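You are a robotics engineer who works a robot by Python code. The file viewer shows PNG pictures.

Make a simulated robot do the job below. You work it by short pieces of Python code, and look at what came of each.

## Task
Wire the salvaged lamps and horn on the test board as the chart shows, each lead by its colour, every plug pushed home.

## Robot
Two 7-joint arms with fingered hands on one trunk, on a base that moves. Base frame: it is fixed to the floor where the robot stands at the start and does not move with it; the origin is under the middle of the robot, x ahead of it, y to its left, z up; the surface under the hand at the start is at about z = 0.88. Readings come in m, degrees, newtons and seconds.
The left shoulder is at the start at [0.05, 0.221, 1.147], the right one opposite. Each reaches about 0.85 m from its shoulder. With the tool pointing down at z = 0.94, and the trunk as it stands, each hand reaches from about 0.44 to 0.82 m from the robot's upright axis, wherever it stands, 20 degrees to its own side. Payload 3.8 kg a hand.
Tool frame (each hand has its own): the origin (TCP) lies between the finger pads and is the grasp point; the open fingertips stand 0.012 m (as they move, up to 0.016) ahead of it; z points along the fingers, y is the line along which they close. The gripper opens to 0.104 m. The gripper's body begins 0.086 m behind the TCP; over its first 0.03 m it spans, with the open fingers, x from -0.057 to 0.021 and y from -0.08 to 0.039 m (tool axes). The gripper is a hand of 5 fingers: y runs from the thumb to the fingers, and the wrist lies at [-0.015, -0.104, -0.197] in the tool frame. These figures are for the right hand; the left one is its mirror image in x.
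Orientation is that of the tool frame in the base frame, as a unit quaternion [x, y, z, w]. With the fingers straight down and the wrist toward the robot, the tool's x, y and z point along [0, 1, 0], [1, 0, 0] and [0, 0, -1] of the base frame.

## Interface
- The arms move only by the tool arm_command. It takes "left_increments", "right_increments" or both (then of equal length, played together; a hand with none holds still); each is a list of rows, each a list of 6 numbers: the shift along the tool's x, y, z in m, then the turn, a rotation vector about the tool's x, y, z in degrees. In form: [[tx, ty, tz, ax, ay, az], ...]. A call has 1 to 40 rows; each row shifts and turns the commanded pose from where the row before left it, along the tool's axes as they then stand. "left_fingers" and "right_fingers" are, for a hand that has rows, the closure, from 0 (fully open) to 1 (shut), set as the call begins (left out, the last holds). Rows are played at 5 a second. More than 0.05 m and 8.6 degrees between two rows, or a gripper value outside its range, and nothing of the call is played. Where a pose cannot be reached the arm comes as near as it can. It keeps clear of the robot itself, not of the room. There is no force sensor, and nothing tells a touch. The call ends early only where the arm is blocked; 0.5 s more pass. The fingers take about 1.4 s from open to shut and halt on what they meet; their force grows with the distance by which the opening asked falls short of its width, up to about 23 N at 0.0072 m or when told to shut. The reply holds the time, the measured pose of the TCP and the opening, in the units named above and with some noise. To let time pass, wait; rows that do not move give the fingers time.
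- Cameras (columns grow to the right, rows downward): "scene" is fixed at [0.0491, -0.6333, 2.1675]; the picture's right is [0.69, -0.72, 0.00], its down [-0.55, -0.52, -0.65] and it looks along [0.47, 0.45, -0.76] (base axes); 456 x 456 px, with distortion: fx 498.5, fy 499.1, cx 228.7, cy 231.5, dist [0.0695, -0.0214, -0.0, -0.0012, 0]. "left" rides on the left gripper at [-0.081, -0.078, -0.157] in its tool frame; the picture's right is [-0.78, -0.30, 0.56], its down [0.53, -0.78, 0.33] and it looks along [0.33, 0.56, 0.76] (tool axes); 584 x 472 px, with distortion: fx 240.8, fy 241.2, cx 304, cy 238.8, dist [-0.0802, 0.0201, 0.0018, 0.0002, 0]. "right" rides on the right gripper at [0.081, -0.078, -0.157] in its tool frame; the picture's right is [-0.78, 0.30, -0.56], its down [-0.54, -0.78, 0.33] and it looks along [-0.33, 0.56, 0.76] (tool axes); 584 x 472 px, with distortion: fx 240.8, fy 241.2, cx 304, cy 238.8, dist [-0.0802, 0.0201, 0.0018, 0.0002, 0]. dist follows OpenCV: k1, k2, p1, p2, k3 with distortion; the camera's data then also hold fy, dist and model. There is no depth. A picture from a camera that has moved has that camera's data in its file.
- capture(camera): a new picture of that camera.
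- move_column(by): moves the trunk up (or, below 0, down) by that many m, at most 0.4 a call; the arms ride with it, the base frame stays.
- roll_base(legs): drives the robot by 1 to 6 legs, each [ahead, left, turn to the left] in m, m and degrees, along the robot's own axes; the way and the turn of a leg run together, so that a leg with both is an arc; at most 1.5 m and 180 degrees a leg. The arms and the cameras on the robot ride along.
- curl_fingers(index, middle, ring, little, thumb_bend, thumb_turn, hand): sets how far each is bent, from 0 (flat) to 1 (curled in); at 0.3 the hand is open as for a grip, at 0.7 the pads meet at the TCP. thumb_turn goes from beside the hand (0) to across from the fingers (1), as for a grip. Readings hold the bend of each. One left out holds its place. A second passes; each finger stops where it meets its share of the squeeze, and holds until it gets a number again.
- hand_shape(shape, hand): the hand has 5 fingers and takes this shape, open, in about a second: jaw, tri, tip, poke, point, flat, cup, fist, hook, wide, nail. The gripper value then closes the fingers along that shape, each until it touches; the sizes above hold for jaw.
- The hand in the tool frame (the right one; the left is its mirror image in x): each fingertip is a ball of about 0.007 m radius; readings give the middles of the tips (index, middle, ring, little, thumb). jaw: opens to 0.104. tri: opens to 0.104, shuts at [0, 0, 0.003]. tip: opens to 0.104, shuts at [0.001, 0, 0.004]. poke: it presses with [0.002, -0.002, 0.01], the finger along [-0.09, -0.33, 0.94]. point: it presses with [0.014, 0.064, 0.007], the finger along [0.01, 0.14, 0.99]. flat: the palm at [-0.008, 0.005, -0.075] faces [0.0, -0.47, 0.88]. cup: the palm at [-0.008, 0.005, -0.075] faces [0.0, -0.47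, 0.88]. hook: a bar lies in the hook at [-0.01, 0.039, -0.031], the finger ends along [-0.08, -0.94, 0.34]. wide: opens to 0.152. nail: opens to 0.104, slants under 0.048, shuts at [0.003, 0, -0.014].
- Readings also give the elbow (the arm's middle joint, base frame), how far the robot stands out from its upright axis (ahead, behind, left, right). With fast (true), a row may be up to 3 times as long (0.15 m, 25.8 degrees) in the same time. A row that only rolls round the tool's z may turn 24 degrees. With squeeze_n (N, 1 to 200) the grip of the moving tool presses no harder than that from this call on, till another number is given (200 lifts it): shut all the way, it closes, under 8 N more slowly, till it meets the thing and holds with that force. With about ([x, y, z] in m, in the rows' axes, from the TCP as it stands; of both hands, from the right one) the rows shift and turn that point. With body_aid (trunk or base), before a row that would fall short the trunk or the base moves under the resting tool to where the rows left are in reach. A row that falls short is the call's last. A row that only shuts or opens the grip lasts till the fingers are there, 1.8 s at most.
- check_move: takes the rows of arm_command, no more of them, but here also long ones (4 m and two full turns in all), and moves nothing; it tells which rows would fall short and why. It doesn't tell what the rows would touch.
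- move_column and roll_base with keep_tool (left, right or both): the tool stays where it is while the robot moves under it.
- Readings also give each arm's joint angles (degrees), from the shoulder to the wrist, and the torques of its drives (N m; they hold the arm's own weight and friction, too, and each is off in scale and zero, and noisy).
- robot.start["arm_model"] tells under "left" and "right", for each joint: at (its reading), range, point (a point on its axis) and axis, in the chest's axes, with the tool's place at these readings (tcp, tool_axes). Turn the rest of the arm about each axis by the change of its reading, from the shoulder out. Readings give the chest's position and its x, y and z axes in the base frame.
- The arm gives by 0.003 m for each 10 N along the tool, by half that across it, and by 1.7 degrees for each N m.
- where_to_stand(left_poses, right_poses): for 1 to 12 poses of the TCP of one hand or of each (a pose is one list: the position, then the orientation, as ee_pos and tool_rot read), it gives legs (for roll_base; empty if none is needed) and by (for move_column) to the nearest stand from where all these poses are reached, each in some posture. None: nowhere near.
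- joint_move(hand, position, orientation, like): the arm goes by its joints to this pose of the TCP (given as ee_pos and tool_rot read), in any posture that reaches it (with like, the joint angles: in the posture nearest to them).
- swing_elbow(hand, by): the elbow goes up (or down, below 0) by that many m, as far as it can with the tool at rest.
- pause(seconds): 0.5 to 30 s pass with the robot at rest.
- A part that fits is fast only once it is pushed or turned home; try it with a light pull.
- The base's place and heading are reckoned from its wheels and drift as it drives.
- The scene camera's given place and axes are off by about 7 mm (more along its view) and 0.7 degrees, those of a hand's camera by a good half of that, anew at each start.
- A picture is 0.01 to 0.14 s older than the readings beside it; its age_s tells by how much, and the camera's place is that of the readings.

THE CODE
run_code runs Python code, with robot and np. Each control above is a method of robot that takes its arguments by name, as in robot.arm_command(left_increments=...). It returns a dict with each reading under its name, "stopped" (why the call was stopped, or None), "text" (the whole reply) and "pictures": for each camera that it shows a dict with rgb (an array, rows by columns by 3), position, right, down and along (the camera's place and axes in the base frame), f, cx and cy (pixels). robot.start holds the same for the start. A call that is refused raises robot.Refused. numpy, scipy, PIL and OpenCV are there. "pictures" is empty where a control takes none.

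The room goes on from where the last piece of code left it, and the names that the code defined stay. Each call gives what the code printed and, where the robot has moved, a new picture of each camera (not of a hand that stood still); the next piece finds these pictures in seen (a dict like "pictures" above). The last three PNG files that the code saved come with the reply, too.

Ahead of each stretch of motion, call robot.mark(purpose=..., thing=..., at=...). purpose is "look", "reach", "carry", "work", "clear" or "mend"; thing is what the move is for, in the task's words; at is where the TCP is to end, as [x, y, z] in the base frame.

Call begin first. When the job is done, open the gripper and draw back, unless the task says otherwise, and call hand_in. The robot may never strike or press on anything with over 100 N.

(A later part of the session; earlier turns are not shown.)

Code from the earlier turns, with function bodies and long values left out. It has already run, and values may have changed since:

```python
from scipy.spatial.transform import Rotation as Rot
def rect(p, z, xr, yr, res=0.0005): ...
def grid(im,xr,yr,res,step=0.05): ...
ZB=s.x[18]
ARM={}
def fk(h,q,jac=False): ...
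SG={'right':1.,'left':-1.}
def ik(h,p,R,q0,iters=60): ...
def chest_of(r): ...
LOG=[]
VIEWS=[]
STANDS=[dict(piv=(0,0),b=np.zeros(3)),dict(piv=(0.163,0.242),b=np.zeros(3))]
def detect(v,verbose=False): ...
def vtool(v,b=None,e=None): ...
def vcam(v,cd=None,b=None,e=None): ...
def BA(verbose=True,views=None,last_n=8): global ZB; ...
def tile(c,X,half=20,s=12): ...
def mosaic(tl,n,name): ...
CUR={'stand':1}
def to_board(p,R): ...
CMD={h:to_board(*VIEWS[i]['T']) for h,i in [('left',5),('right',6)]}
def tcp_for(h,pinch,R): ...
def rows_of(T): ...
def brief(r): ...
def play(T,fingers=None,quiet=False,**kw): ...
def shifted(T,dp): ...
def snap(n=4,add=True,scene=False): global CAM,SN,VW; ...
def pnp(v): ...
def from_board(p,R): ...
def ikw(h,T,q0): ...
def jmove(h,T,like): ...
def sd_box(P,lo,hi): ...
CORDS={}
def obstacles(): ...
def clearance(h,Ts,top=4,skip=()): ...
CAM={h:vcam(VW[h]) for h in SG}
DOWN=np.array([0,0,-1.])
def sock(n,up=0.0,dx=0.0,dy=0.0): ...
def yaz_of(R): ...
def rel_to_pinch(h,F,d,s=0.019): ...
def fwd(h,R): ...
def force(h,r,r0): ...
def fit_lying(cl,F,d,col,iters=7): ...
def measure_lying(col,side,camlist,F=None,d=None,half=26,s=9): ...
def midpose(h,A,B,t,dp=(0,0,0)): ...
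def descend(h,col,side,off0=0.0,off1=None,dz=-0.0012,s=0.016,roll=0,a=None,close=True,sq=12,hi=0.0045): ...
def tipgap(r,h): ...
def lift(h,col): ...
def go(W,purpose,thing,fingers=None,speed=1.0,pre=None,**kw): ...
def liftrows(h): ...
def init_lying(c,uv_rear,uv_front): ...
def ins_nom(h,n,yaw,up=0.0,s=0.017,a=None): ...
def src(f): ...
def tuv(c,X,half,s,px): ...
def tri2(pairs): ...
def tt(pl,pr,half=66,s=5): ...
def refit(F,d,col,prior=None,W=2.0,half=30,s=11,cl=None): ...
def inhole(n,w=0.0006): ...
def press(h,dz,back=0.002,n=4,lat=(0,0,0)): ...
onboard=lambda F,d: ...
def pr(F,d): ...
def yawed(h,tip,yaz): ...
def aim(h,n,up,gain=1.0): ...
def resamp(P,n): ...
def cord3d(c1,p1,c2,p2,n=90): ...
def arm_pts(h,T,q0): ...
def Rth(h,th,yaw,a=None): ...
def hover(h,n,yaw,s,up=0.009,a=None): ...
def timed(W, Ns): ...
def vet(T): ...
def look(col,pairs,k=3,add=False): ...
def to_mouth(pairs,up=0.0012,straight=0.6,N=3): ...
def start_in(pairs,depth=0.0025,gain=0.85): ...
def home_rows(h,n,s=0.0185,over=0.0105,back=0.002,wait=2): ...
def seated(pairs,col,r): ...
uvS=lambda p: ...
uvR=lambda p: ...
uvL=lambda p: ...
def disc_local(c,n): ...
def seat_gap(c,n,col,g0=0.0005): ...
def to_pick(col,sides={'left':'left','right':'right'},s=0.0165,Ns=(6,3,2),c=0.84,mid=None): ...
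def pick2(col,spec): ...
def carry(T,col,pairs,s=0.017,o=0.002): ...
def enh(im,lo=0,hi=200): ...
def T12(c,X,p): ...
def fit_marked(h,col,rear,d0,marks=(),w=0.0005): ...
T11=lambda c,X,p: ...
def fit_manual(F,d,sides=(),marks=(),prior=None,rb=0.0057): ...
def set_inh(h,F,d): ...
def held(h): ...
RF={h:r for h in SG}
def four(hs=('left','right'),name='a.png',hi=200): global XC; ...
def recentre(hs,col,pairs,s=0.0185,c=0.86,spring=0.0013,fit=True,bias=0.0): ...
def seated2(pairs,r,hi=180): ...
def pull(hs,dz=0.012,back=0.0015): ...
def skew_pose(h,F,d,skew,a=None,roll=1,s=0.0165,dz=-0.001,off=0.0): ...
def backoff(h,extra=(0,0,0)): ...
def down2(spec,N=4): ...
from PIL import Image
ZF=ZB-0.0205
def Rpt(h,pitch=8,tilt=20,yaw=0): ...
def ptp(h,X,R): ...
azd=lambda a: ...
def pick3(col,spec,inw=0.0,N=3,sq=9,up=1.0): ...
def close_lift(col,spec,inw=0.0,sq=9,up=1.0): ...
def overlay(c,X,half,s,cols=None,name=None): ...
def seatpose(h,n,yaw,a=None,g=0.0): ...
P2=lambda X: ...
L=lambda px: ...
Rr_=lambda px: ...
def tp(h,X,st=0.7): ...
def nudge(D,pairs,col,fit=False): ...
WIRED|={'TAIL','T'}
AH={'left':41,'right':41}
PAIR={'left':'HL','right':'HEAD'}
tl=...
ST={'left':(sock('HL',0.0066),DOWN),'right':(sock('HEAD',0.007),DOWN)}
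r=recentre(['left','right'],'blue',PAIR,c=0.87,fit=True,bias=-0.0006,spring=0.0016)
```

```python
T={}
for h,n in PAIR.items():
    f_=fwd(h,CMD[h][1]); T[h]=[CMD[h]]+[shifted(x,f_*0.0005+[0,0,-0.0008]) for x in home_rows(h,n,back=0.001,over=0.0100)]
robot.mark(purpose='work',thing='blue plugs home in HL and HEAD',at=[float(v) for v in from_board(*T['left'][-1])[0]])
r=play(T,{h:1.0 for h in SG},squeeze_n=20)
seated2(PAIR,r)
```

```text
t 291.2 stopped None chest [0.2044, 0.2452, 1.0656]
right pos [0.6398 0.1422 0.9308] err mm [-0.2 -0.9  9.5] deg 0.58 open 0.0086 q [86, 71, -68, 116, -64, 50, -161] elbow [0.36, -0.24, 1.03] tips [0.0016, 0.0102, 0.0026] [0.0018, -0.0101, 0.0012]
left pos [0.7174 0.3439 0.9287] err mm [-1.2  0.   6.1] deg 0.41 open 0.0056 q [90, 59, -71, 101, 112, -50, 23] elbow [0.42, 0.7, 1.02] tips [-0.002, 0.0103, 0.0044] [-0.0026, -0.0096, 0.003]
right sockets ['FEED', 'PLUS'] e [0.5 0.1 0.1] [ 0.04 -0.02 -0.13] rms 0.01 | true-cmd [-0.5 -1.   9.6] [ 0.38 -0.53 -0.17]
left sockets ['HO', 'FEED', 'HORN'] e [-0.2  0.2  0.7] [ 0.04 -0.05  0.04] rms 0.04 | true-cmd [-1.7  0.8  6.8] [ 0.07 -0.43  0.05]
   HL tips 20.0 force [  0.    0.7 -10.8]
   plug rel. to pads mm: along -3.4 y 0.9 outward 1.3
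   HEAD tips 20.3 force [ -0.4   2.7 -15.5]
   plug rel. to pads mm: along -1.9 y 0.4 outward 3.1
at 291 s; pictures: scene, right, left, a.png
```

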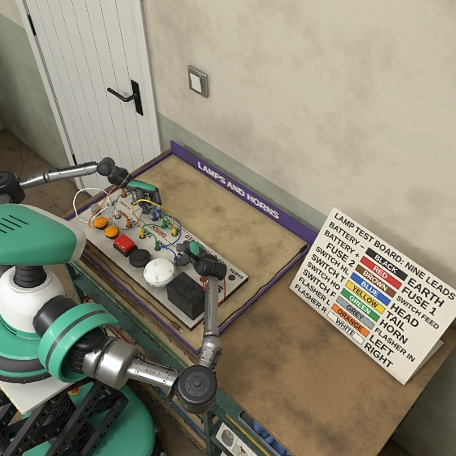

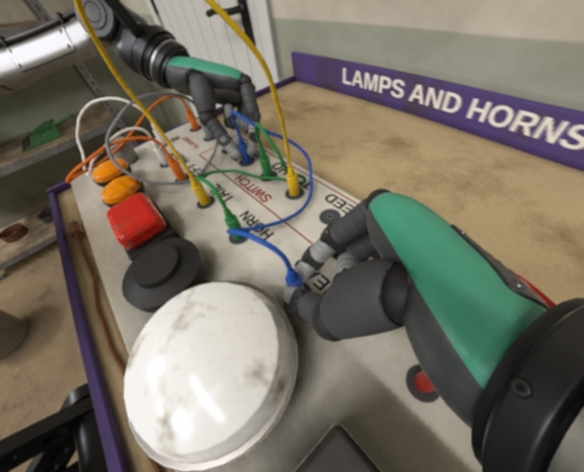

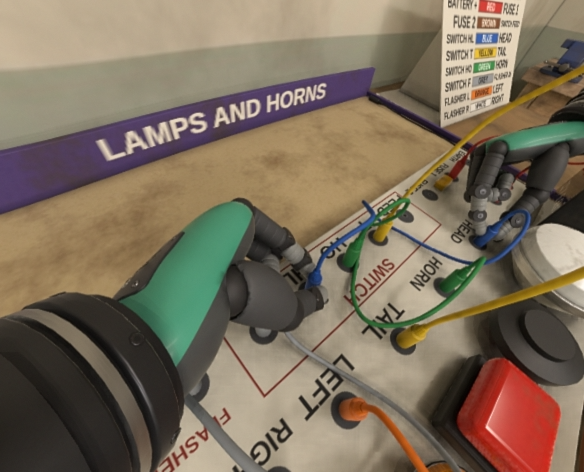

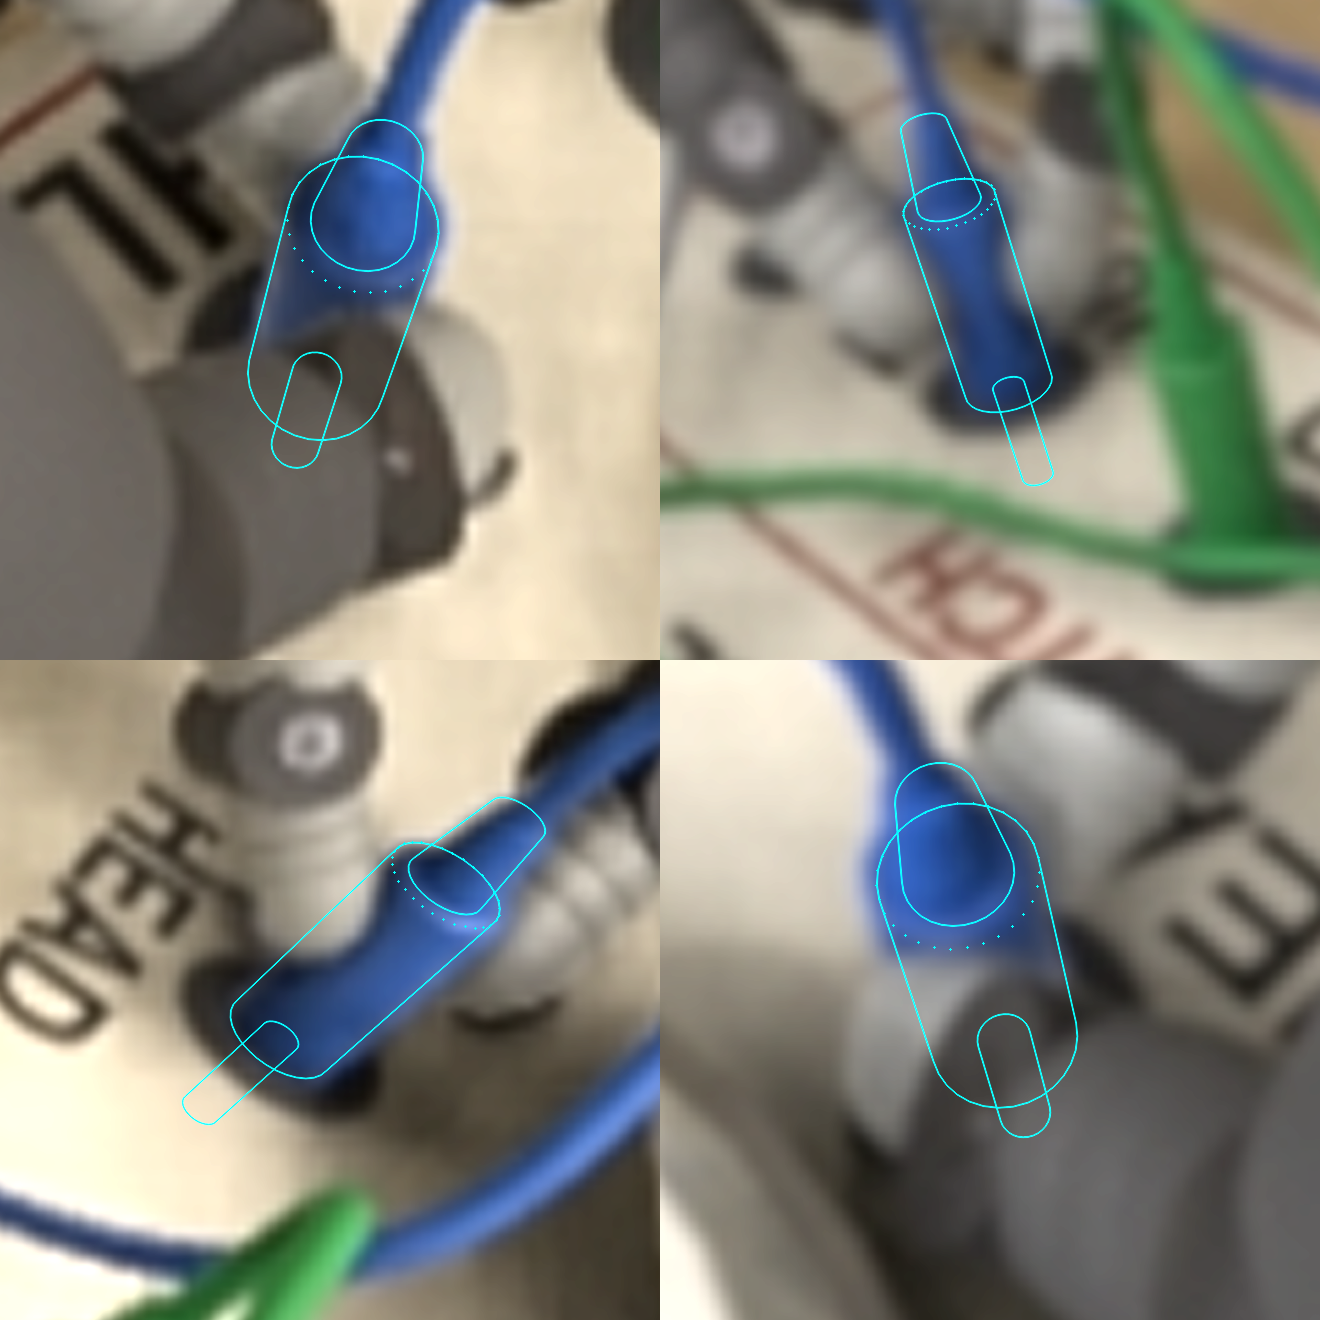

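```python
robot.mark(purpose='work',thing='light pull on the blue plugs',at=[float(v) for v in from_board(*shifted(CMD['left'],[0,0,0.014]))[0]])
r=pull(['left','right'],0.0138,0.0012)
seated2(PAIR,r); brief(r)
```

```text
right sockets ['FEED', 'PLUS'] e [-0.6  0.7 -0.1] [ 0.05 -0.01 -0.14] rms 0.01 | true-cmd [ 0.  -0.6 -1.1] [-0.21  0.18  0.09]
left sockets ['HO', 'FEED', 'FUSE2', 'HORN'] e [-0.2  0.2  0. ] [ 0.07 -0.08  0.07] rms 0.05 | true-cmd [-2.1  1.3 -3.6] [ 0.53  0.23 -0.07]
   HL tips 20.9 force [ 1.4 -1.   8.5]
   plug rel. to pads mm: along 0.0 y 1.6 outward 0.3
   HEAD tips 20.8 force [1.  3.3 6.1]
   plug rel. to pads mm: along 1.2 y -0.3 outward 1.9
t 292.1 stopped None chest [0.2063, 0.2475, 1.0645]
right pos [0.6401 0.143  0.9346] err mm [ 0.7 -1.1 -0.5] deg 0.38 open 0.0079 q [87, 71, -68, 116, -64, 51, -160] elbow [0.37, -0.24, 1.03] tips [0.0016, 0.0104, 0.0046] [-0.0004, -0.01, 0.0011]
left pos [0.7167 0.3444 0.9322] err mm [-1.4  1.6 -4.2] deg 0.51 open 0.0053 q [91, 59, -71, 102, 111, -52, 24] elbow [0.42, 0.7, 1.02] tips [-0.002, 0.0103, 0.0044] [0.001, -0.0103, 0.003]
at 292 s; pictures: scene, right, left, a.png
```

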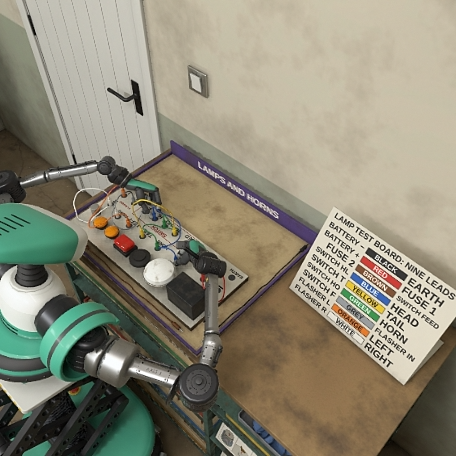

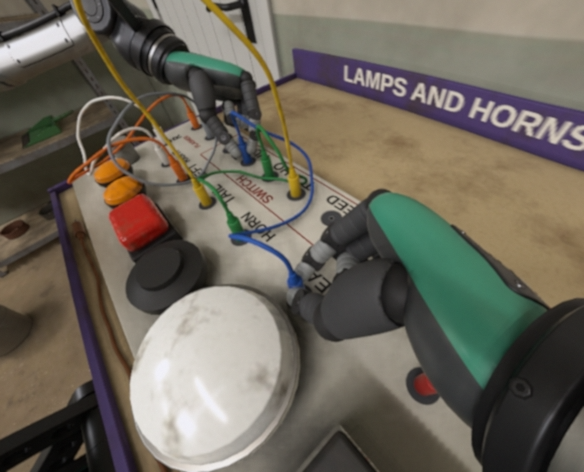

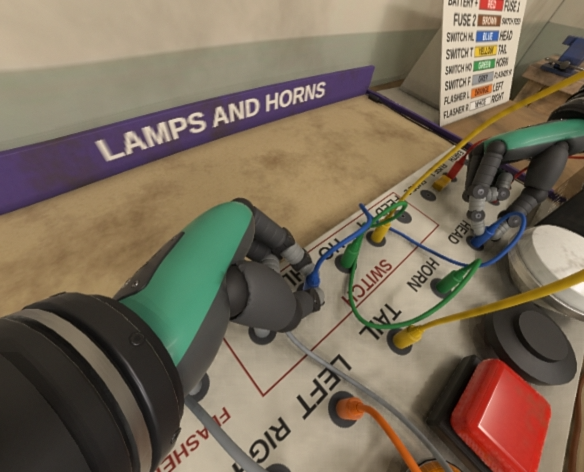

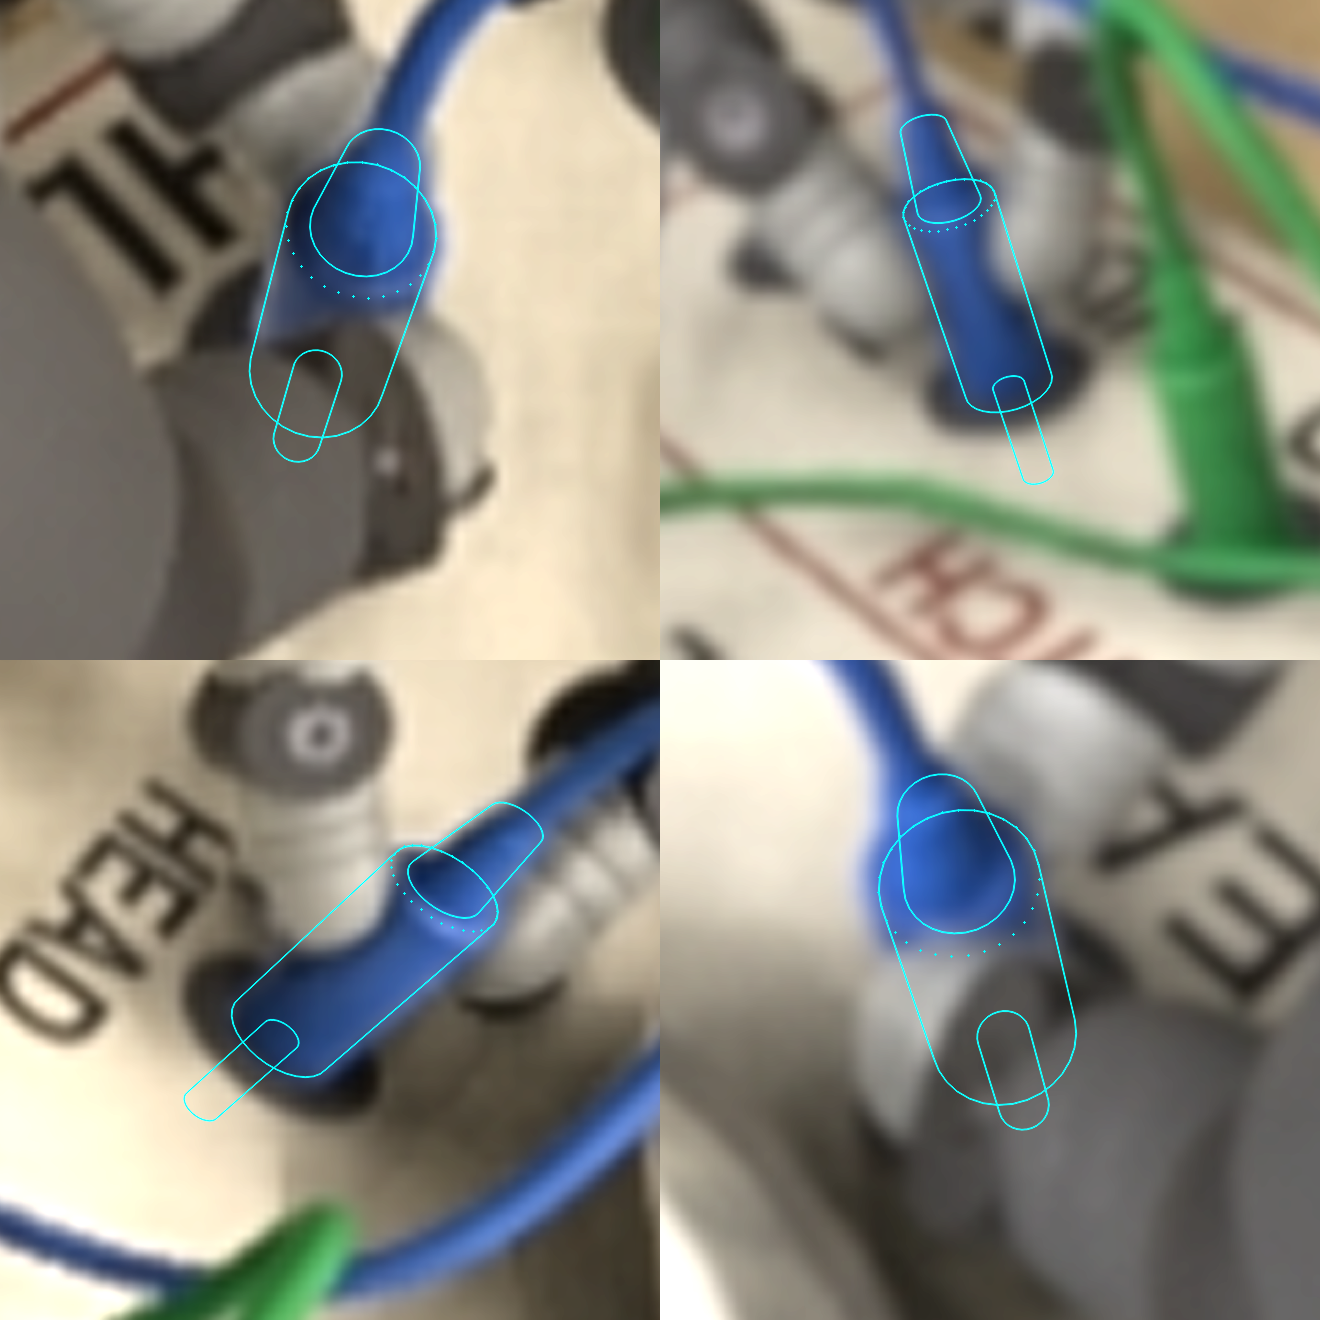

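```python
WIRED|={'HL','HEAD'}
snap(add=False,scene=True)
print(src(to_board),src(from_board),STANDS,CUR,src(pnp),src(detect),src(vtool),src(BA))
cs=[(v['cam'],v['rr']['clock'],v) for v in VIEWS if 'rr' in v]
print([(a,b) for a,b,_ in cs])
```

```text
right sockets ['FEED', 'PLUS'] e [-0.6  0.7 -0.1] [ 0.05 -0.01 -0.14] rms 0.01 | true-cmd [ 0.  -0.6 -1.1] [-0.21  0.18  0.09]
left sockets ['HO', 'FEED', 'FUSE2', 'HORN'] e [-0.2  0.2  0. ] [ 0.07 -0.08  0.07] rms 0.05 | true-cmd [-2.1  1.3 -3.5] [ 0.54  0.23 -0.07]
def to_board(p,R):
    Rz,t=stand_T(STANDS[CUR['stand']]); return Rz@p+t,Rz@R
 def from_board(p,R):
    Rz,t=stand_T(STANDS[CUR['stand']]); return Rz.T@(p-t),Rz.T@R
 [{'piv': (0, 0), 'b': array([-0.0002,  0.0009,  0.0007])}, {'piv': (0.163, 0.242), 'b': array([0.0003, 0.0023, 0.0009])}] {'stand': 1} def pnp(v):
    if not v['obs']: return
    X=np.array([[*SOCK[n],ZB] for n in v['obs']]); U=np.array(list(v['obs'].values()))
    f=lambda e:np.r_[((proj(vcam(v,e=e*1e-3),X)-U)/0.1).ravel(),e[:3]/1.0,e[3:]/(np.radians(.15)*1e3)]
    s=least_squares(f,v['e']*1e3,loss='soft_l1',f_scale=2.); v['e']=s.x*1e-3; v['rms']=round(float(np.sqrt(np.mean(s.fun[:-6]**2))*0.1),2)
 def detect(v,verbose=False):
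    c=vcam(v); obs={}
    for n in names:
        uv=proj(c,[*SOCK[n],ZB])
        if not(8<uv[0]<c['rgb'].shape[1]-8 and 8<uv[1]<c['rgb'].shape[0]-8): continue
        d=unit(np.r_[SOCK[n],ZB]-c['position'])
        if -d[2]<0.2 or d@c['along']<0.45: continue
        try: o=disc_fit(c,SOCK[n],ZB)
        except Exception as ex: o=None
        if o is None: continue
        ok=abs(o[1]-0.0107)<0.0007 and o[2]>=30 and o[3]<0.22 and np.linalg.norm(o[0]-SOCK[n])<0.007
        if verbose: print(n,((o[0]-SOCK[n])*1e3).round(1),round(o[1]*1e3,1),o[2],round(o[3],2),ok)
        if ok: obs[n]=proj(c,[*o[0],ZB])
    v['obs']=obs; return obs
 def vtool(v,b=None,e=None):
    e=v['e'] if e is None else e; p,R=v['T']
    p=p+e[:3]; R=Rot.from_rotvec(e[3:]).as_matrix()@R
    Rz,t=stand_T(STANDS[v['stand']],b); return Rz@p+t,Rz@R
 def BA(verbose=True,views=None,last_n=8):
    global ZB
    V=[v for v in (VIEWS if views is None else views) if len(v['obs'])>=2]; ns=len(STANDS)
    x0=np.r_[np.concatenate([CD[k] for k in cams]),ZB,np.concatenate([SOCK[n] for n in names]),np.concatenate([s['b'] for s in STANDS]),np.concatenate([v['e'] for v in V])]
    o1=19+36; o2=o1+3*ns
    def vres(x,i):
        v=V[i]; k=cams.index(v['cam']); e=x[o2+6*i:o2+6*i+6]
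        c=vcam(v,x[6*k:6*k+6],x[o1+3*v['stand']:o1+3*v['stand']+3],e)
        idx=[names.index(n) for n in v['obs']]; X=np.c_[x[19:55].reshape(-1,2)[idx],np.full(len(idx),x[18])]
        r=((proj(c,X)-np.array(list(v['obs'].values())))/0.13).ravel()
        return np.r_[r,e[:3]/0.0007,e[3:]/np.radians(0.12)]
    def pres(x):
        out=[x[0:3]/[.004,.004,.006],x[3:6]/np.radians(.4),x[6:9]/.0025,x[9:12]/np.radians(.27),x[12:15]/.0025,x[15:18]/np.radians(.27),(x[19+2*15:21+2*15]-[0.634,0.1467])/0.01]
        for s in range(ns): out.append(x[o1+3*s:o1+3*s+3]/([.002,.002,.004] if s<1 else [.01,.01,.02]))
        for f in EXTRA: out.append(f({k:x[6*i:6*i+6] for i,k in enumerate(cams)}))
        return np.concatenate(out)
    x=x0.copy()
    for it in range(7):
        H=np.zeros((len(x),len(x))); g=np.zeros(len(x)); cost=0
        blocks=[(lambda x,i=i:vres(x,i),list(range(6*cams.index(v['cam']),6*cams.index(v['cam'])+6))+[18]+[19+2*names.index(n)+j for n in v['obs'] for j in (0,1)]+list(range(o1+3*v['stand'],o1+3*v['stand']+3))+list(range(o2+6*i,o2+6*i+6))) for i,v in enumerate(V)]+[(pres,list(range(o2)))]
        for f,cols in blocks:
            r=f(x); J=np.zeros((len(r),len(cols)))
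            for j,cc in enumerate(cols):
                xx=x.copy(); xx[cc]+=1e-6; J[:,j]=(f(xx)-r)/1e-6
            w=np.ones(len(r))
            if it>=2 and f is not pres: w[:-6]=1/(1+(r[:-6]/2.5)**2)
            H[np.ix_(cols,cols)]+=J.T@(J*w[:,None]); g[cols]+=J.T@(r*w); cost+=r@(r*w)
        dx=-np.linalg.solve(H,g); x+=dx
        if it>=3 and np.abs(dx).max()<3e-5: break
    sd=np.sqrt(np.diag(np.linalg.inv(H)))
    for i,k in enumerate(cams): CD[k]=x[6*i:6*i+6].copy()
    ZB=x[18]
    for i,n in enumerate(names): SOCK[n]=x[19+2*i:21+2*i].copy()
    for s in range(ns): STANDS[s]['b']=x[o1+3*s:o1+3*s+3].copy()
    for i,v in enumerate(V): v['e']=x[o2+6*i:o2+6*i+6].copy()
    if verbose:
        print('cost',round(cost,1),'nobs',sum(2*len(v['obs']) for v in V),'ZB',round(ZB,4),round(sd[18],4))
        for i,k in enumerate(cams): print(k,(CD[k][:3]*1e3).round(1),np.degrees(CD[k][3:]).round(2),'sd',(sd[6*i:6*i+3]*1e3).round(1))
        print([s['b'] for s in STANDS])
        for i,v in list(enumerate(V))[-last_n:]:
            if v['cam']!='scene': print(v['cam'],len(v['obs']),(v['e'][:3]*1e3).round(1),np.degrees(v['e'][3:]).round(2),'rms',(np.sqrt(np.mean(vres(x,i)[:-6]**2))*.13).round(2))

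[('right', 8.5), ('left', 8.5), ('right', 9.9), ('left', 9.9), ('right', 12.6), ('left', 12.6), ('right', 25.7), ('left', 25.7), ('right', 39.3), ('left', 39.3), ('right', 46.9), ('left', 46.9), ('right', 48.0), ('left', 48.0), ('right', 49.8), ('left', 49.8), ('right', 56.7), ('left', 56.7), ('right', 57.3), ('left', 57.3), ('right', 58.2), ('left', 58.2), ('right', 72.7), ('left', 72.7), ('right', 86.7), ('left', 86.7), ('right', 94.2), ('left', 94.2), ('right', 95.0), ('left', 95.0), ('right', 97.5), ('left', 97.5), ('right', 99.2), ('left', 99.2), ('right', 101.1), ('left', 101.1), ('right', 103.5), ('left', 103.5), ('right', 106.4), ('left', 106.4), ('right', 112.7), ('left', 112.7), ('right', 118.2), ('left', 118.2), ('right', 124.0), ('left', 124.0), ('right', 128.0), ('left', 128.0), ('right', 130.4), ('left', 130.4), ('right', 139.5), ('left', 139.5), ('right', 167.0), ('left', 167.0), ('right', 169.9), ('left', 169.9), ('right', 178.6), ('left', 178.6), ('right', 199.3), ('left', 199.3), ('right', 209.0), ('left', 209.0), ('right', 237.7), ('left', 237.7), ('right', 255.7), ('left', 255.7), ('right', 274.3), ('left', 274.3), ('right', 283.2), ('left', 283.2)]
at 292 s; pictures: none, as the robot has not moved
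```

```python
def vw(cam,t): return vcam([v for a,b,v in cs if a==cam and abs(b-t)<0.05][0])
def rectT(c,z,xr,yr,res,step=0.02,hi=170):
    im=grid(enh(rect(c,z,xr,yr,res),hi=hi),xr,yr,res,step); return im
xr=(0.44,1.03); yr=(-0.145,-0.035); res=0.00042
L_=[('right',237.7),('right',209.0),('right',199.3),('right',167.0),('right',8.5)]
print([(a,vw(*a)['position'].round(2).tolist()) for a in L_])
Image.fromarray(np.hstack([rectT(vw(*a),ZF+0.002,xr,yr,res) for a in L_]+[rectT(CAM['scene'],ZF+0.002,xr,yr,res)])).save('b.png')
```

```text
[(('right', 237.7), [0.82, 0.2, 1.05]), (('right', 209.0), [0.65, -0.0, 1.12]), (('right', 199.3), [0.86, 0.15, 0.97]), (('right', 167.0), [0.72, 0.2, 1.21]), (('right', 8.5), [0.71, 0.21, 1.0])]
at 292 s; pictures: b.png
```

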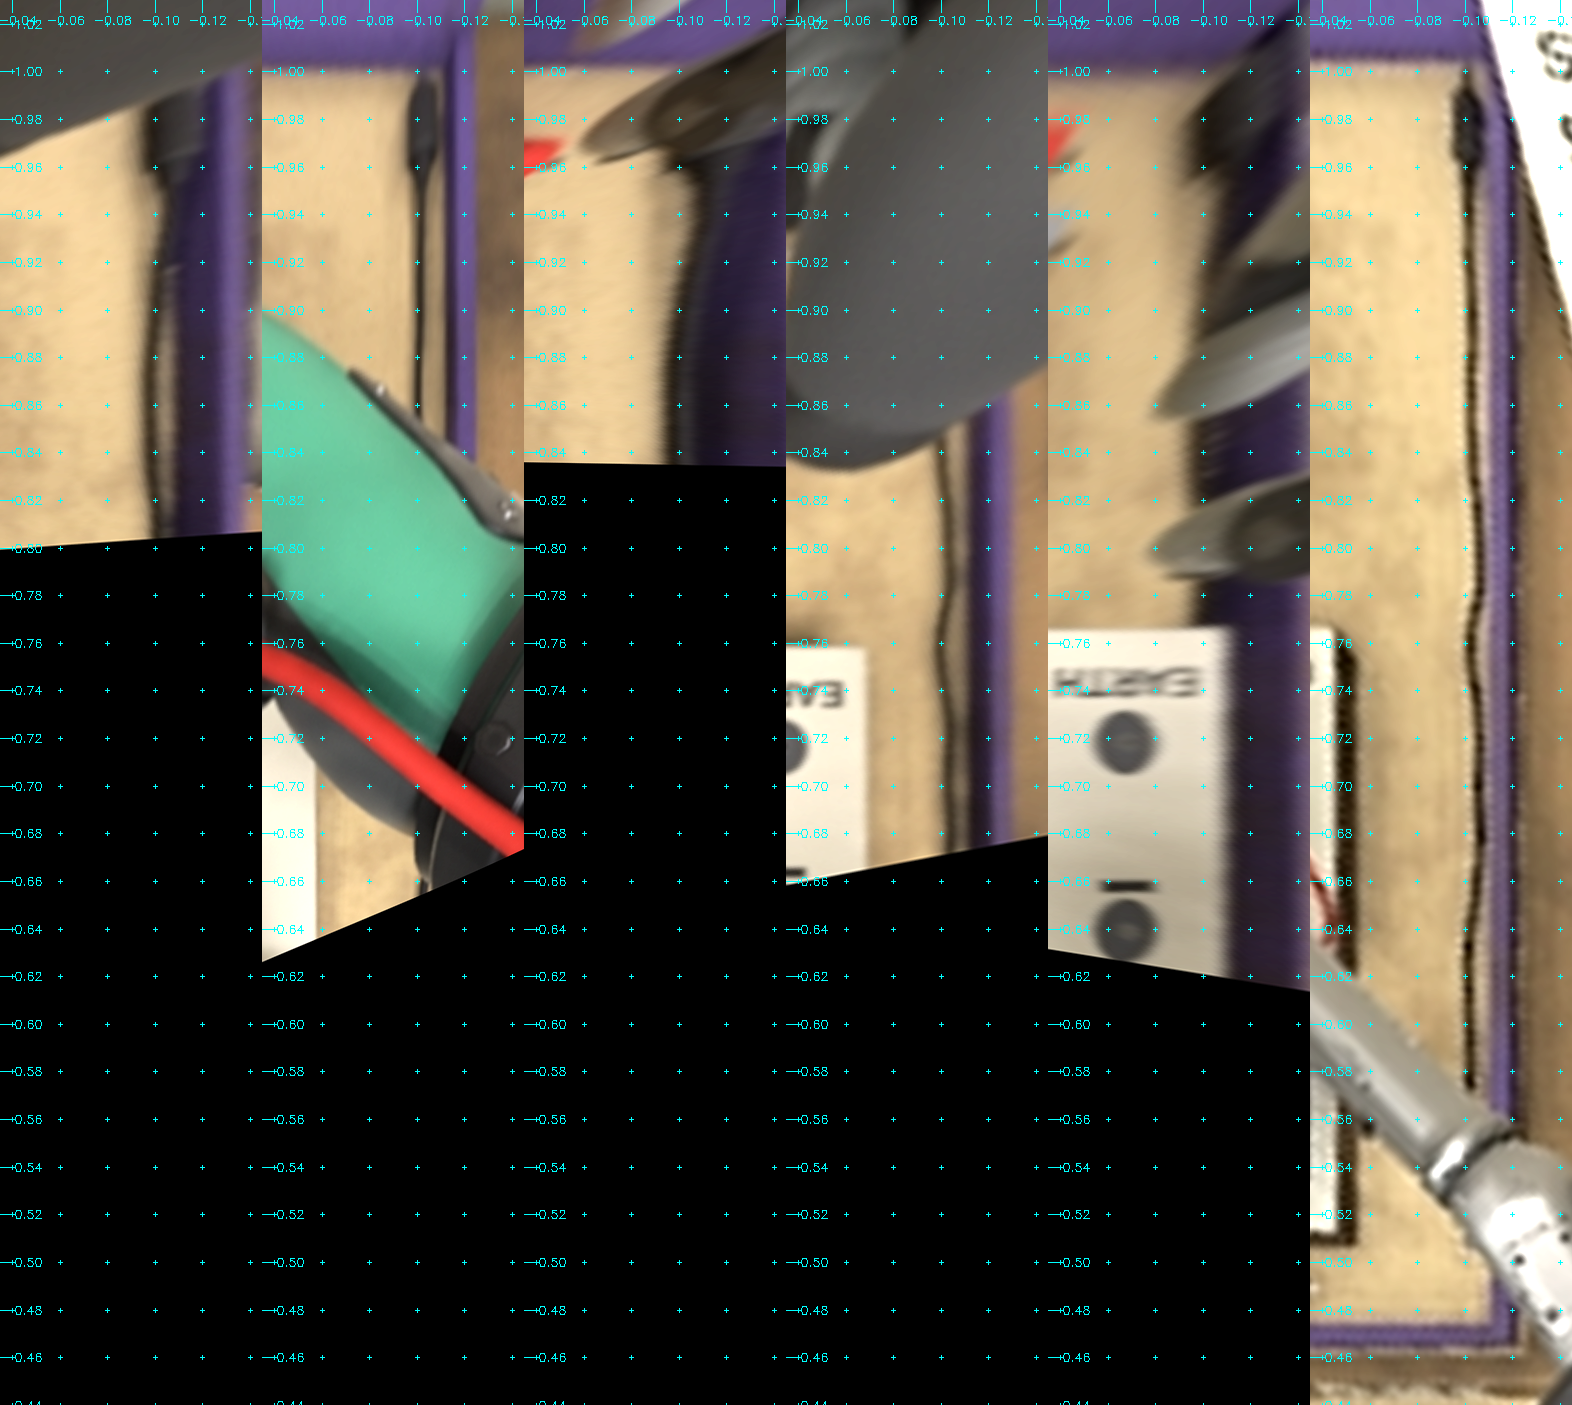

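```python
_obs0=obstacles
def obstacles():
    O=_obs0(); Fl=ZB-0.0205
    O['rimR']=lambda P:sd_box(P,[.462,-.1225,.8],[1.003,-.1125,Fl+.010]); O['rimF']=lambda P:sd_box(P,[.462,-.1225,.8],[.472,.58,Fl+.010])
    return O
IB=np.array([0,0.0062,0.004])
def ibp(X,R): return (np.array(X,float)-R@IB,R)
for pitch in (5,10,15):
  for tilt in (20,30):
    R=Rpt('right',pitch,tilt); Tq=ibp([0.966,-0.1055,ZF+0.007],R)
    rr=robot.check_move(right_increments=rows_of([CMD['right'],shifted(Tq,[-0.05,0.05,0.1]),Tq]))
    print(pitch,tilt,clearance('right',Tq,4,skip=('tray',)),rr['text'].split('\n')[0][:100])
AH['left']=42
for az,X in ((15,[0.945,-0.02]),(5,[0.95,-0.04]),(25,[0.94,0.0])):
    Gq=skew_pose('left',np.r_[X,ZB-0.015]+azd(az)*0.0165,azd(az),0,dz=-0.004)
    p,R=from_board(*Gq); w=robot.where_to_stand(left_poses=[list(map(float,p))+list(map(float,Rot.from_matrix(R).as_quat()))]); print(az,w['text'][:300],clearance('left',Gq,4,skip=('tray',)))
```

```text
5 20 [(-1, 'rimR', 'thumb'), (8, 'wall', 'index'), (22, 'chart', 'little'), (40, 'room', 'index')] every row is in reach
5 30 [(-1, 'rimR', 'thumb'), (8, 'wall', 'index'), (33, 'chart', 'little'), (40, 'room', 'index')] every row is in reach
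10 20 [(-1, 'rimR', 'thumb'), (11, 'wall', 'index'), (22, 'chart', 'little'), (43, 'room', 'index')] every row is in reach
10 30 [(-2, 'rimR', 'thumb'), (11, 'wall', 'index'), (33, 'chart', 'little'), (43, 'room', 'index')] every row is in reach
15 20 [(-2, 'rimR', 'thumb'), (15, 'wall', 'index'), (22, 'chart', 'little'), (47, 'room', 'index')] every row is in reach
15 30 [(-2, 'rimR', 'thumb'), (15, 'wall', 'index'), (33, 'chart', 'little'), (47, 'room', 'index')] every row is in reach
15 legs: [[-0.075, -0.225, 0.0], [0.0, 0.0, -30.0]]
by: -0.1 [(12, 'board', 'camera'), (25, 'plug FUSE1', 'camera'), (29, 'cord red', 'camera'), (47, 'rimR', 'index')]
5 legs: [[-0.075, -0.075, 0.0], [0.0, 0.0, -60.0]]
by: -0.1 [(13, 'board', 'camera'), (26, 'plug FUSE1', 'camera'), (30, 'cord red', 'camera'), (32, 'rimR', 'index')]
25 legs: [[-0.075, -0.225, 0.0], [0.0, 0.0, -30.0]]
by: -0.1 [(12, 'board', 'camera'), (34, 'plug FUSE1', 'camera'), (35, 'cord red', 'wrist'), (51, 'wall', 'index')]
at 292 s; pictures: scene
```

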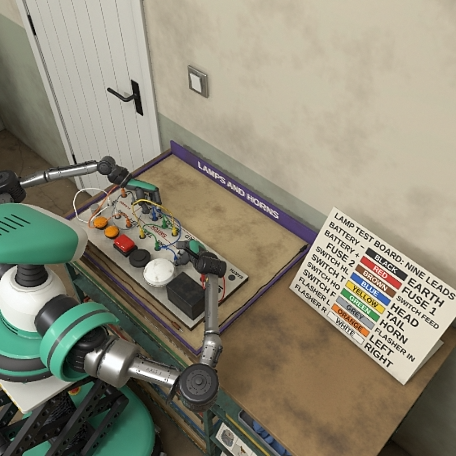

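```python
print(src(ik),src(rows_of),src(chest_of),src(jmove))
BXY=np.array([0.163,0.242,0])
def virt(T,dx,dy,dth=0,dz=0):
    Rz=Rot.from_euler('z',-dth,degrees=True).as_matrix(); return (Rz@(T[0]-BXY-[dx,dy,dz])+BXY,Rz@T[1])
print({h:np.degrees(np.array(ARM[h]['range'])).round().tolist() if 'range' in ARM[h] else ARM[h].keys() for h in SG})
cp,cR=chest_of(LOG[-1])
for h in SG: print(h,(fk(h,np.radians(LOG[-1][h+'_joint angles']),True)[3]@cR.T+cp).round(3))
```

```text
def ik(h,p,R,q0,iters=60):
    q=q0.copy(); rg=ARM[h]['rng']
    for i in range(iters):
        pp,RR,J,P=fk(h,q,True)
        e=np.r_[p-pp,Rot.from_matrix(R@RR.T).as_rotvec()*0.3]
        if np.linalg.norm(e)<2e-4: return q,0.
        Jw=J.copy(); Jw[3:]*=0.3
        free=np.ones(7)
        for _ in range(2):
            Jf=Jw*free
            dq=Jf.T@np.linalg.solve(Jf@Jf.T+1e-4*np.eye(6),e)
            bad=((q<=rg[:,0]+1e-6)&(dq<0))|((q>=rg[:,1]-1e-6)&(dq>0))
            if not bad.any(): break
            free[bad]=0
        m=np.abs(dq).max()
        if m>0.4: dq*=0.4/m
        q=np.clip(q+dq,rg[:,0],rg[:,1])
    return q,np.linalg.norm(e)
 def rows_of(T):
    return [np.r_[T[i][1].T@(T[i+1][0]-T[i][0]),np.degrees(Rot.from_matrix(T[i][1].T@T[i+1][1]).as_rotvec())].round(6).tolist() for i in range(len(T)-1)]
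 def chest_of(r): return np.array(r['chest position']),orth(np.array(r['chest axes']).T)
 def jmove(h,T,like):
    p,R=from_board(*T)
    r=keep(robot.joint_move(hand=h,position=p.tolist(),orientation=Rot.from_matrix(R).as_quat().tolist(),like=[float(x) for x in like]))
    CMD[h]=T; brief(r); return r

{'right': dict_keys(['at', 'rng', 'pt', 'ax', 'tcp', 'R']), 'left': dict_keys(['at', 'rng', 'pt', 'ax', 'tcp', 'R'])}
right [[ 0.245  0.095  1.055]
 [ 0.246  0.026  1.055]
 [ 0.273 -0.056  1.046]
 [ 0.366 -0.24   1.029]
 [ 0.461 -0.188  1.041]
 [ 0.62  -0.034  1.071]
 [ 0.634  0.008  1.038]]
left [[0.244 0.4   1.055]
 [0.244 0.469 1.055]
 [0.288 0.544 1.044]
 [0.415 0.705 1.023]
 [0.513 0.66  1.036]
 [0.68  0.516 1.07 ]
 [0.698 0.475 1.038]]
at 292 s; pictures: none, as the robot has not moved
```

```python
print({h:np.degrees(ARM[h]['rng']).round().tolist() for h in SG})
def armq(h,T,dx=0,dy=0,dth=0,dz=0,q0=None):
    q0=np.radians({'left':[116,20,-105,65,50,-85,40],'right':[115,20,-104,65,-130,85,-140]}[h] if q0 is None else q0)
    V=virt(T,dx,dy,dth,dz); q,e=ikw(h,V,q0); P=fk(h,q,True)[3]@cR.T+cp
    Rz=Rot.from_euler('z',dth,degrees=True).as_matrix(); El=Rz@(P[3]-BXY)+BXY+[dx,dy,dz]
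    return np.degrees(q).round().astype(int).tolist(),round(e*1e3,1),El.round(2).tolist(),round(float(np.linalg.norm(P[5]-P[1])),3)
def lyp(h,X,az,skew=0): return skew_pose(h,np.r_[X,ZB-0.015]+azd(az)*0.0165,azd(az),skew,dz=-0.004)
AH={'left':42,'right':42}
for dy,dth in ((-0.13,0),(-0.18,0),(-0.23,0),(-0.15,-10),(-0.10,-15)):
    print('base',dy,dth)
    print('  Lpick',armq('left',lyp('left',[0.94,-0.02],15),0,dy,dth))
    print('  Ldrag',armq('left',shifted(lyp('left',[0.93,0.44],75),[0,0,0.02]),0,dy,dth))
    print('  Rpick',armq('right',lyp('right',[0.82,0.04],-105),0,dy,dth))
    print('  Lins ',armq('left',seatpose('left','MINUS',20),0,dy,dth,q0=[100,40,-80,110,70,-50,80]))
    print('  Rins ',armq('right',seatpose('right','EARTH',8),0,dy,dth,q0=[95,60,-75,115,-100,45,-115]))
```

```text
{'right': [[-66.0, 170.0], [-23.0, 147.0], [-147.0, 147.0], [2.0, 144.0], [-164.0, 164.0], [-115.0, 115.0], [-172.0, 172.0]], 'left': [[-66.0, 170.0], [-23.0, 147.0], [-147.0, 147.0], [2.0, 144.0], [-164.0, 164.0], [-115.0, 115.0], [-172.0, 172.0]]}
base -0.13 0
  Lpick ([108, -12, -103, 34, 78, -29, -32], 0.0, [0.52, 0.25, 1.06], 0.61)
  Ldrag ([116, 33, -109, 68, 45, -61, 20], 0.0, [0.5, 0.48, 1.1], 0.548)
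  Rpick ([111, -7, -106, 47, -129, 103, -132], 0.0, [0.53, -0.04, 1.08], 0.593)
  Lins  ([98, 31, -81, 109, 68, -46, 79], 0.0, [0.51, 0.46, 1.03], 0.407)
  Rins  ([92, 71, -73, 112, -81, 43, -137], 0.0, [0.37, -0.37, 1.04], 0.397)
base -0.18 0
  Lpick ([111, 0, -107, 50, 75, -27, -24], 0.0, [0.54, 0.26, 1.08], 0.587)
  Ldrag ([116, 38, -109, 67, 46, -57, 17], 0.0, [0.49, 0.45, 1.09], 0.55)
  Rpick ([106, -23, -102, 22, -135, 100, -140], 0.0, [0.5, -0.01, 1.05], 0.62)
  Lins  ([98, 40, -80, 114, 74, -45, 73], 0.0, [0.48, 0.46, 1.03], 0.387)
  Rins  ([93, 65, -74, 113, -91, 43, -126], 0.0, [0.4, -0.4, 1.03], 0.391)
base -0.23 0
  Lpick ([114, 9, -110, 59, 75, -25, -22], 0.0, [0.53, 0.26, 1.09], 0.568)
  Ldrag ([116, 42, -109, 65, 48, -52, 12], 0.0, [0.48, 0.41, 1.09], 0.556)
  Rpick ([106, -23, -100, 27, -136, 103, -136], np.float64(31.5), [0.5, -0.06, 1.06], 0.617)
  Lins  ([97, 49, -79, 118, 81, -44, 65], 0.0, [0.45, 0.44, 1.03], 0.372)
  Rins  ([94, 57, -76, 114, -100, 44, -115], 0.0, [0.43, -0.43, 1.03], 0.39)
base -0.15 -10
  Lpick ([113, 14, -108, 64, 61, -32, -7], 0.0, [0.57, 0.3, 1.09], 0.558)
  Ldrag ([120, 54, -112, 81, 42, -63, 21], 0.0, [0.51, 0.49, 1.1], 0.511)
  Rpick ([107, -23, -102, 33, -135, 99, -138], np.float64(36.2), [0.48, -0.04, 1.06], 0.612)
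  Lins  ([97, 50, -79, 121, 67, -46, 83], 0.0, [0.52, 0.47, 1.03], 0.356)
  Rins  ([94, 51, -75, 104, -86, 45, -135], 0.0, [0.37, -0.38, 1.02], 0.43)
base -0.1 -15
  Lpick ([113, 14, -107, 62, 57, -35, -3], 0.0, [0.59, 0.31, 1.09], 0.562)
  Ldrag ([122, 58, -113, 87, 41, -69, 25], 0.0, [0.53, 0.52, 1.1], 0.492)
  Rpick ([107, -23, -100, 33, -137, 96, -140], np.float64(31.9), [0.47, -0.02, 1.06], 0.611)
  Lins  ([98, 48, -80, 121, 61, -49, 91], 0.0, [0.56, 0.48, 1.03], 0.359)
  Rins  ([94, 47, -74, 97, -78, 48, -146], 0.0, [0.35, -0.33, 1.02], 0.457)
at 292 s; pictures: none, as the robot has not moved
```

```python
CORDS['blue']=resamp(np.array([[.716,.3415,.95],[.718,.33,.975],[.73,.29,.975],[.74,.245,.955],[.72,.222,.94],[.68,.205,.94],[.645,.19,.955],[.632,.165,.975],[.636,.146,.95]]),70)
CORDS['yellow']=resamp(np.array([[.636,.311,.95],[.631,.317,.985],[.622,.318,1.02],[.607,.31,1.07],[.60,.285,1.11],[.625,.245,1.125],[.655,.218,1.095],[.683,.22,1.058],[.701,.229,1.017],[.713,.24,.973],[.716,.2415,.95]]),70)
RW=Rpt('right',10,28); HW=ibp([0.960,-0.095,ZF+0.045],RW)
W={}
P=CMD['right']; b=-fwd('right',P[1])
W['right']=[shifted(P,[0,0,-0.001]),shifted(P,b*0.011+[0,0,0.010]),shifted(P,b*0.022+[0.006,0,0.05]),(np.array([0.72,0.075,1.055]),midpose('right',P,HW,0.25)[1]),(np.array([0.87,-0.035,1.02]),midpose('right',P,HW,0.7)[1]),HW]
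P=CMD['left']; b=-fwd('left',P[1])
W['left']=[shifted(P,[0,0,-0.001]),shifted(P,b*0.010+[0,0,0.012]),shifted(P,b*0.018+[0.008,0,0.055]),tcp_for('left',[0.775,0.365,1.07],Rth('left',72,30)),tcp_for('left',[0.83,0.34,1.13],Rth('left',52,40)),tcp_for('left',[0.85,0.31,1.15],Rth('left',38,48))]
T=timed(W,[1,1,2,4,6,5])
ok=vet(T)
for h in SG:
    print(h,[clearance(h,t,1)[0] for t in T[h][3::2]]); q0=np.radians(LOG[-1][h+'_joint angles'])
    for t in T[h][::3]+[T[h][-1]]:
        Pq,q0=arm_pts(h,t,q0); print('   ',t[0].round(2),Pq[3].round(2),Pq[5].round(2),np.degrees(q0).round())
```

```text
right max step 0.035 5.8 [(0, 'cord red', 'palm', 0), (4, 'plug HEAD', 'thumb', 0), (8, 'cord blue', 'thumb', 0), (16, 'headlamp', 'thumb', 0)]
left max step 0.026 4.9 [(-6, 'cord grey', 'thumb', 0), (4, 'plug HL', 'thumb', 0), (6, 'cord blue', 'thumb', 0), (13, 'plug F', 'thumb', 0)]
hands (0.183, 0, 'index', 'index')
in reach
right [(9, 'cord red', 'palm'), (37, 'cord red', 'little'), (73, 'cord red', 'thumb'), (68, 'cord red', 'thumb'), (93, 'cord red', 'thumb'), (87, 'chart', 'palm'), (70, 'chart', 'palm'), (46, 'wall', 'index'), (21, 'wall', 'index')]
    [0.64 0.14 0.94] [ 0.37 -0.24  1.03] [ 0.62 -0.04  1.07] [  87.   71.  -68.  116.  -64.   51. -160.]
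    [0.65 0.13 0.96] [ 0.37 -0.24  1.03] [ 0.63 -0.05  1.1 ] [  90.   70.  -66.  112.  -61.   56. -161.]
    [0.68 0.1  1.03] [ 0.4  -0.23  1.06] [ 0.64 -0.05  1.19] [ 101.   65.  -63.  104.  -68.   68. -154.]
    [0.74 0.06 1.05] [ 0.43 -0.2   1.08] [ 0.67 -0.05  1.24] [ 109.   57.  -66.   93.  -81.   78. -156.]
    [ 0.82 -0.    1.04] [ 0.45 -0.18  1.09] [ 0.72 -0.05  1.23] [ 112.   50.  -71.   79.  -97.   78. -164.]
    [ 0.89 -0.05  1.01] [ 0.48 -0.15  1.09] [ 0.77 -0.05  1.19] [ 112.   43.  -77.   68. -112.   71. -168.]
    [ 0.95 -0.09  0.95] [ 0.5  -0.12  1.07] [ 0.81 -0.04  1.12] [ 108.   36.  -84.   56. -126.   61. -166.]
    [ 0.95 -0.09  0.94] [ 0.5  -0.12  1.07] [ 0.82 -0.03  1.1 ] [ 108.   35.  -86.   57. -132.   60. -162.]
left [(7, 'cord grey', 'thumb'), (43, 'cord blue', 'thumb'), (88, 'cord blue', 'thumb'), (122, 'cord blue', 'thumb'), (149, 'cord blue', 'thumb'), (146, 'room', 'palm'), (138, 'room', 'palm'), (134, 'room', 'palm'), (135, 'room', 'palm')]
    [0.72 0.34 0.94] [0.42 0.7  1.02] [0.68 0.51 1.07] [ 91.  58. -71. 101. 111. -51.  24.]
    [0.73 0.36 0.97] [0.42 0.7  1.03] [0.69 0.53 1.1 ] [ 94.  58. -69.  97. 114. -56.  23.]
    [0.75 0.36 1.04] [0.45 0.67 1.07] [0.72 0.52 1.19] [105.  49. -68.  86. 110. -69.  21.]
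    [0.79 0.36 1.09] [0.49 0.62 1.11] [0.74 0.49 1.27] [115.  37. -69.  70. 104. -79.  12.]
    [0.82 0.35 1.12] [0.5  0.57 1.15] [0.76 0.45 1.31] [122.  25. -71.  54. 100. -84.  -0.]
    [0.84 0.33 1.14] [0.51 0.52 1.17] [0.77 0.41 1.34] [127.  16. -73.  42.  96. -85. -11.]
    [0.85 0.31 1.15] [0.51 0.48 1.18] [0.77 0.38 1.35] [129.   8. -74.  34.  94. -83. -20.]
    [0.85 0.31 1.15] [0.51 0.48 1.18] [0.77 0.37 1.35] [130.   8. -75.  35.  93. -83. -21.]
at 292 s; pictures: scene
```

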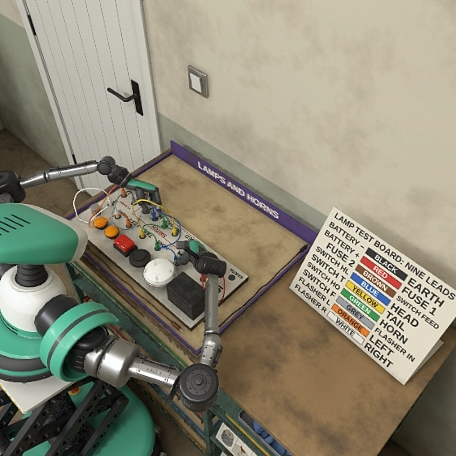

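```python
RW=Rpt('right',10,28,-8); HW=ibp([0.960,-0.095,ZF+0.045],RW)
P=CMD['right']; W['right'][3:]=[(np.array([0.72,0.075,1.05]),midpose('right',P,HW,0.28)[1]),(np.array([0.87,-0.03,1.015]),midpose('right',P,HW,0.75)[1]),HW]
W['left'][3:]=[tcp_for('left',[0.775,0.365,1.05],Rth('left',72,30)),tcp_for('left',[0.83,0.34,1.085],Rth('left',52,40)),tcp_for('left',[0.85,0.31,1.09],Rth('left',38,48))]
T=timed(W,[1,1,2,4,6,5])
if vet(T):
    robot.mark(purpose='reach',thing='black lead by the right rim',at=[float(v) for v in from_board(*HW)[0]])
    r=play(T,{h:0.86 for h in SG}); snap(scene=True)
    xr=(0.88,1.02); yr=(-0.14,-0.04); res=0.00016
    Image.fromarray(np.hstack([rectT(CAM[c],ZF,xr,yr,res,0.01) for c in ('right','left')])).save('b.png')
    Image.fromarray(tile(CAM['scene'],np.array([0.66,0.20,0.96]),75,8)).save('a.png')
```

```text
right max step 0.034 6.3 [(0, 'cord red', 'palm', 0), (4, 'plug HEAD', 'thumb', 0), (8, 'cord blue', 'thumb', 0), (16, 'headlamp', 'thumb', 0)]
left max step 0.023 4.9 [(-6, 'cord grey', 'thumb', 0), (4, 'plug HL', 'thumb', 0), (6, 'cord blue', 'thumb', 0), (13, 'plug F', 'thumb', 0)]
hands (0.183, 0, 'index', 'index')
in reach
t 297.0 stopped None chest [0.2073, 0.2463, 1.067]
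right pos [ 0.9529 -0.0922  0.9427] err mm [-0.5  0.5  3.6] deg 0.27 open 0.0155 q [109, 31, -89, 52, -134, 65, -154] elbow [0.51, -0.1, 1.08] tips [0.0012, 0.014, 0.0038] [0.0008, -0.0142, 0.0035]
left pos [0.8504 0.3099 1.0938] err mm [-0.3  2.  -1.1] deg 0.15 open 0.0156 q [122, 18, -75, 54, 90, -78, -13] elbow [0.52, 0.53, 1.15] tips [-0.0014, 0.0139, 0.0044] [0.0001, -0.0152, 0.0034]
right sockets [] e [0. 0. 0.] [0. 0. 0.] rms None | true-cmd [-0.6  1.1  3.5] [-0.08 -0.12  0.18]
left sockets ['HL', 'FEED', 'FUSE2', 'FUSE1', 'EARTH'] e [ 0.1 -1.   0.6] [-0.04  0.02 -0.03] rms 0.05 | true-cmd [-0.2  1.  -1.1] [-0.22  0.01 -0.07]
at 297 s; pictures: scene, right, left, b.png, a.png
```

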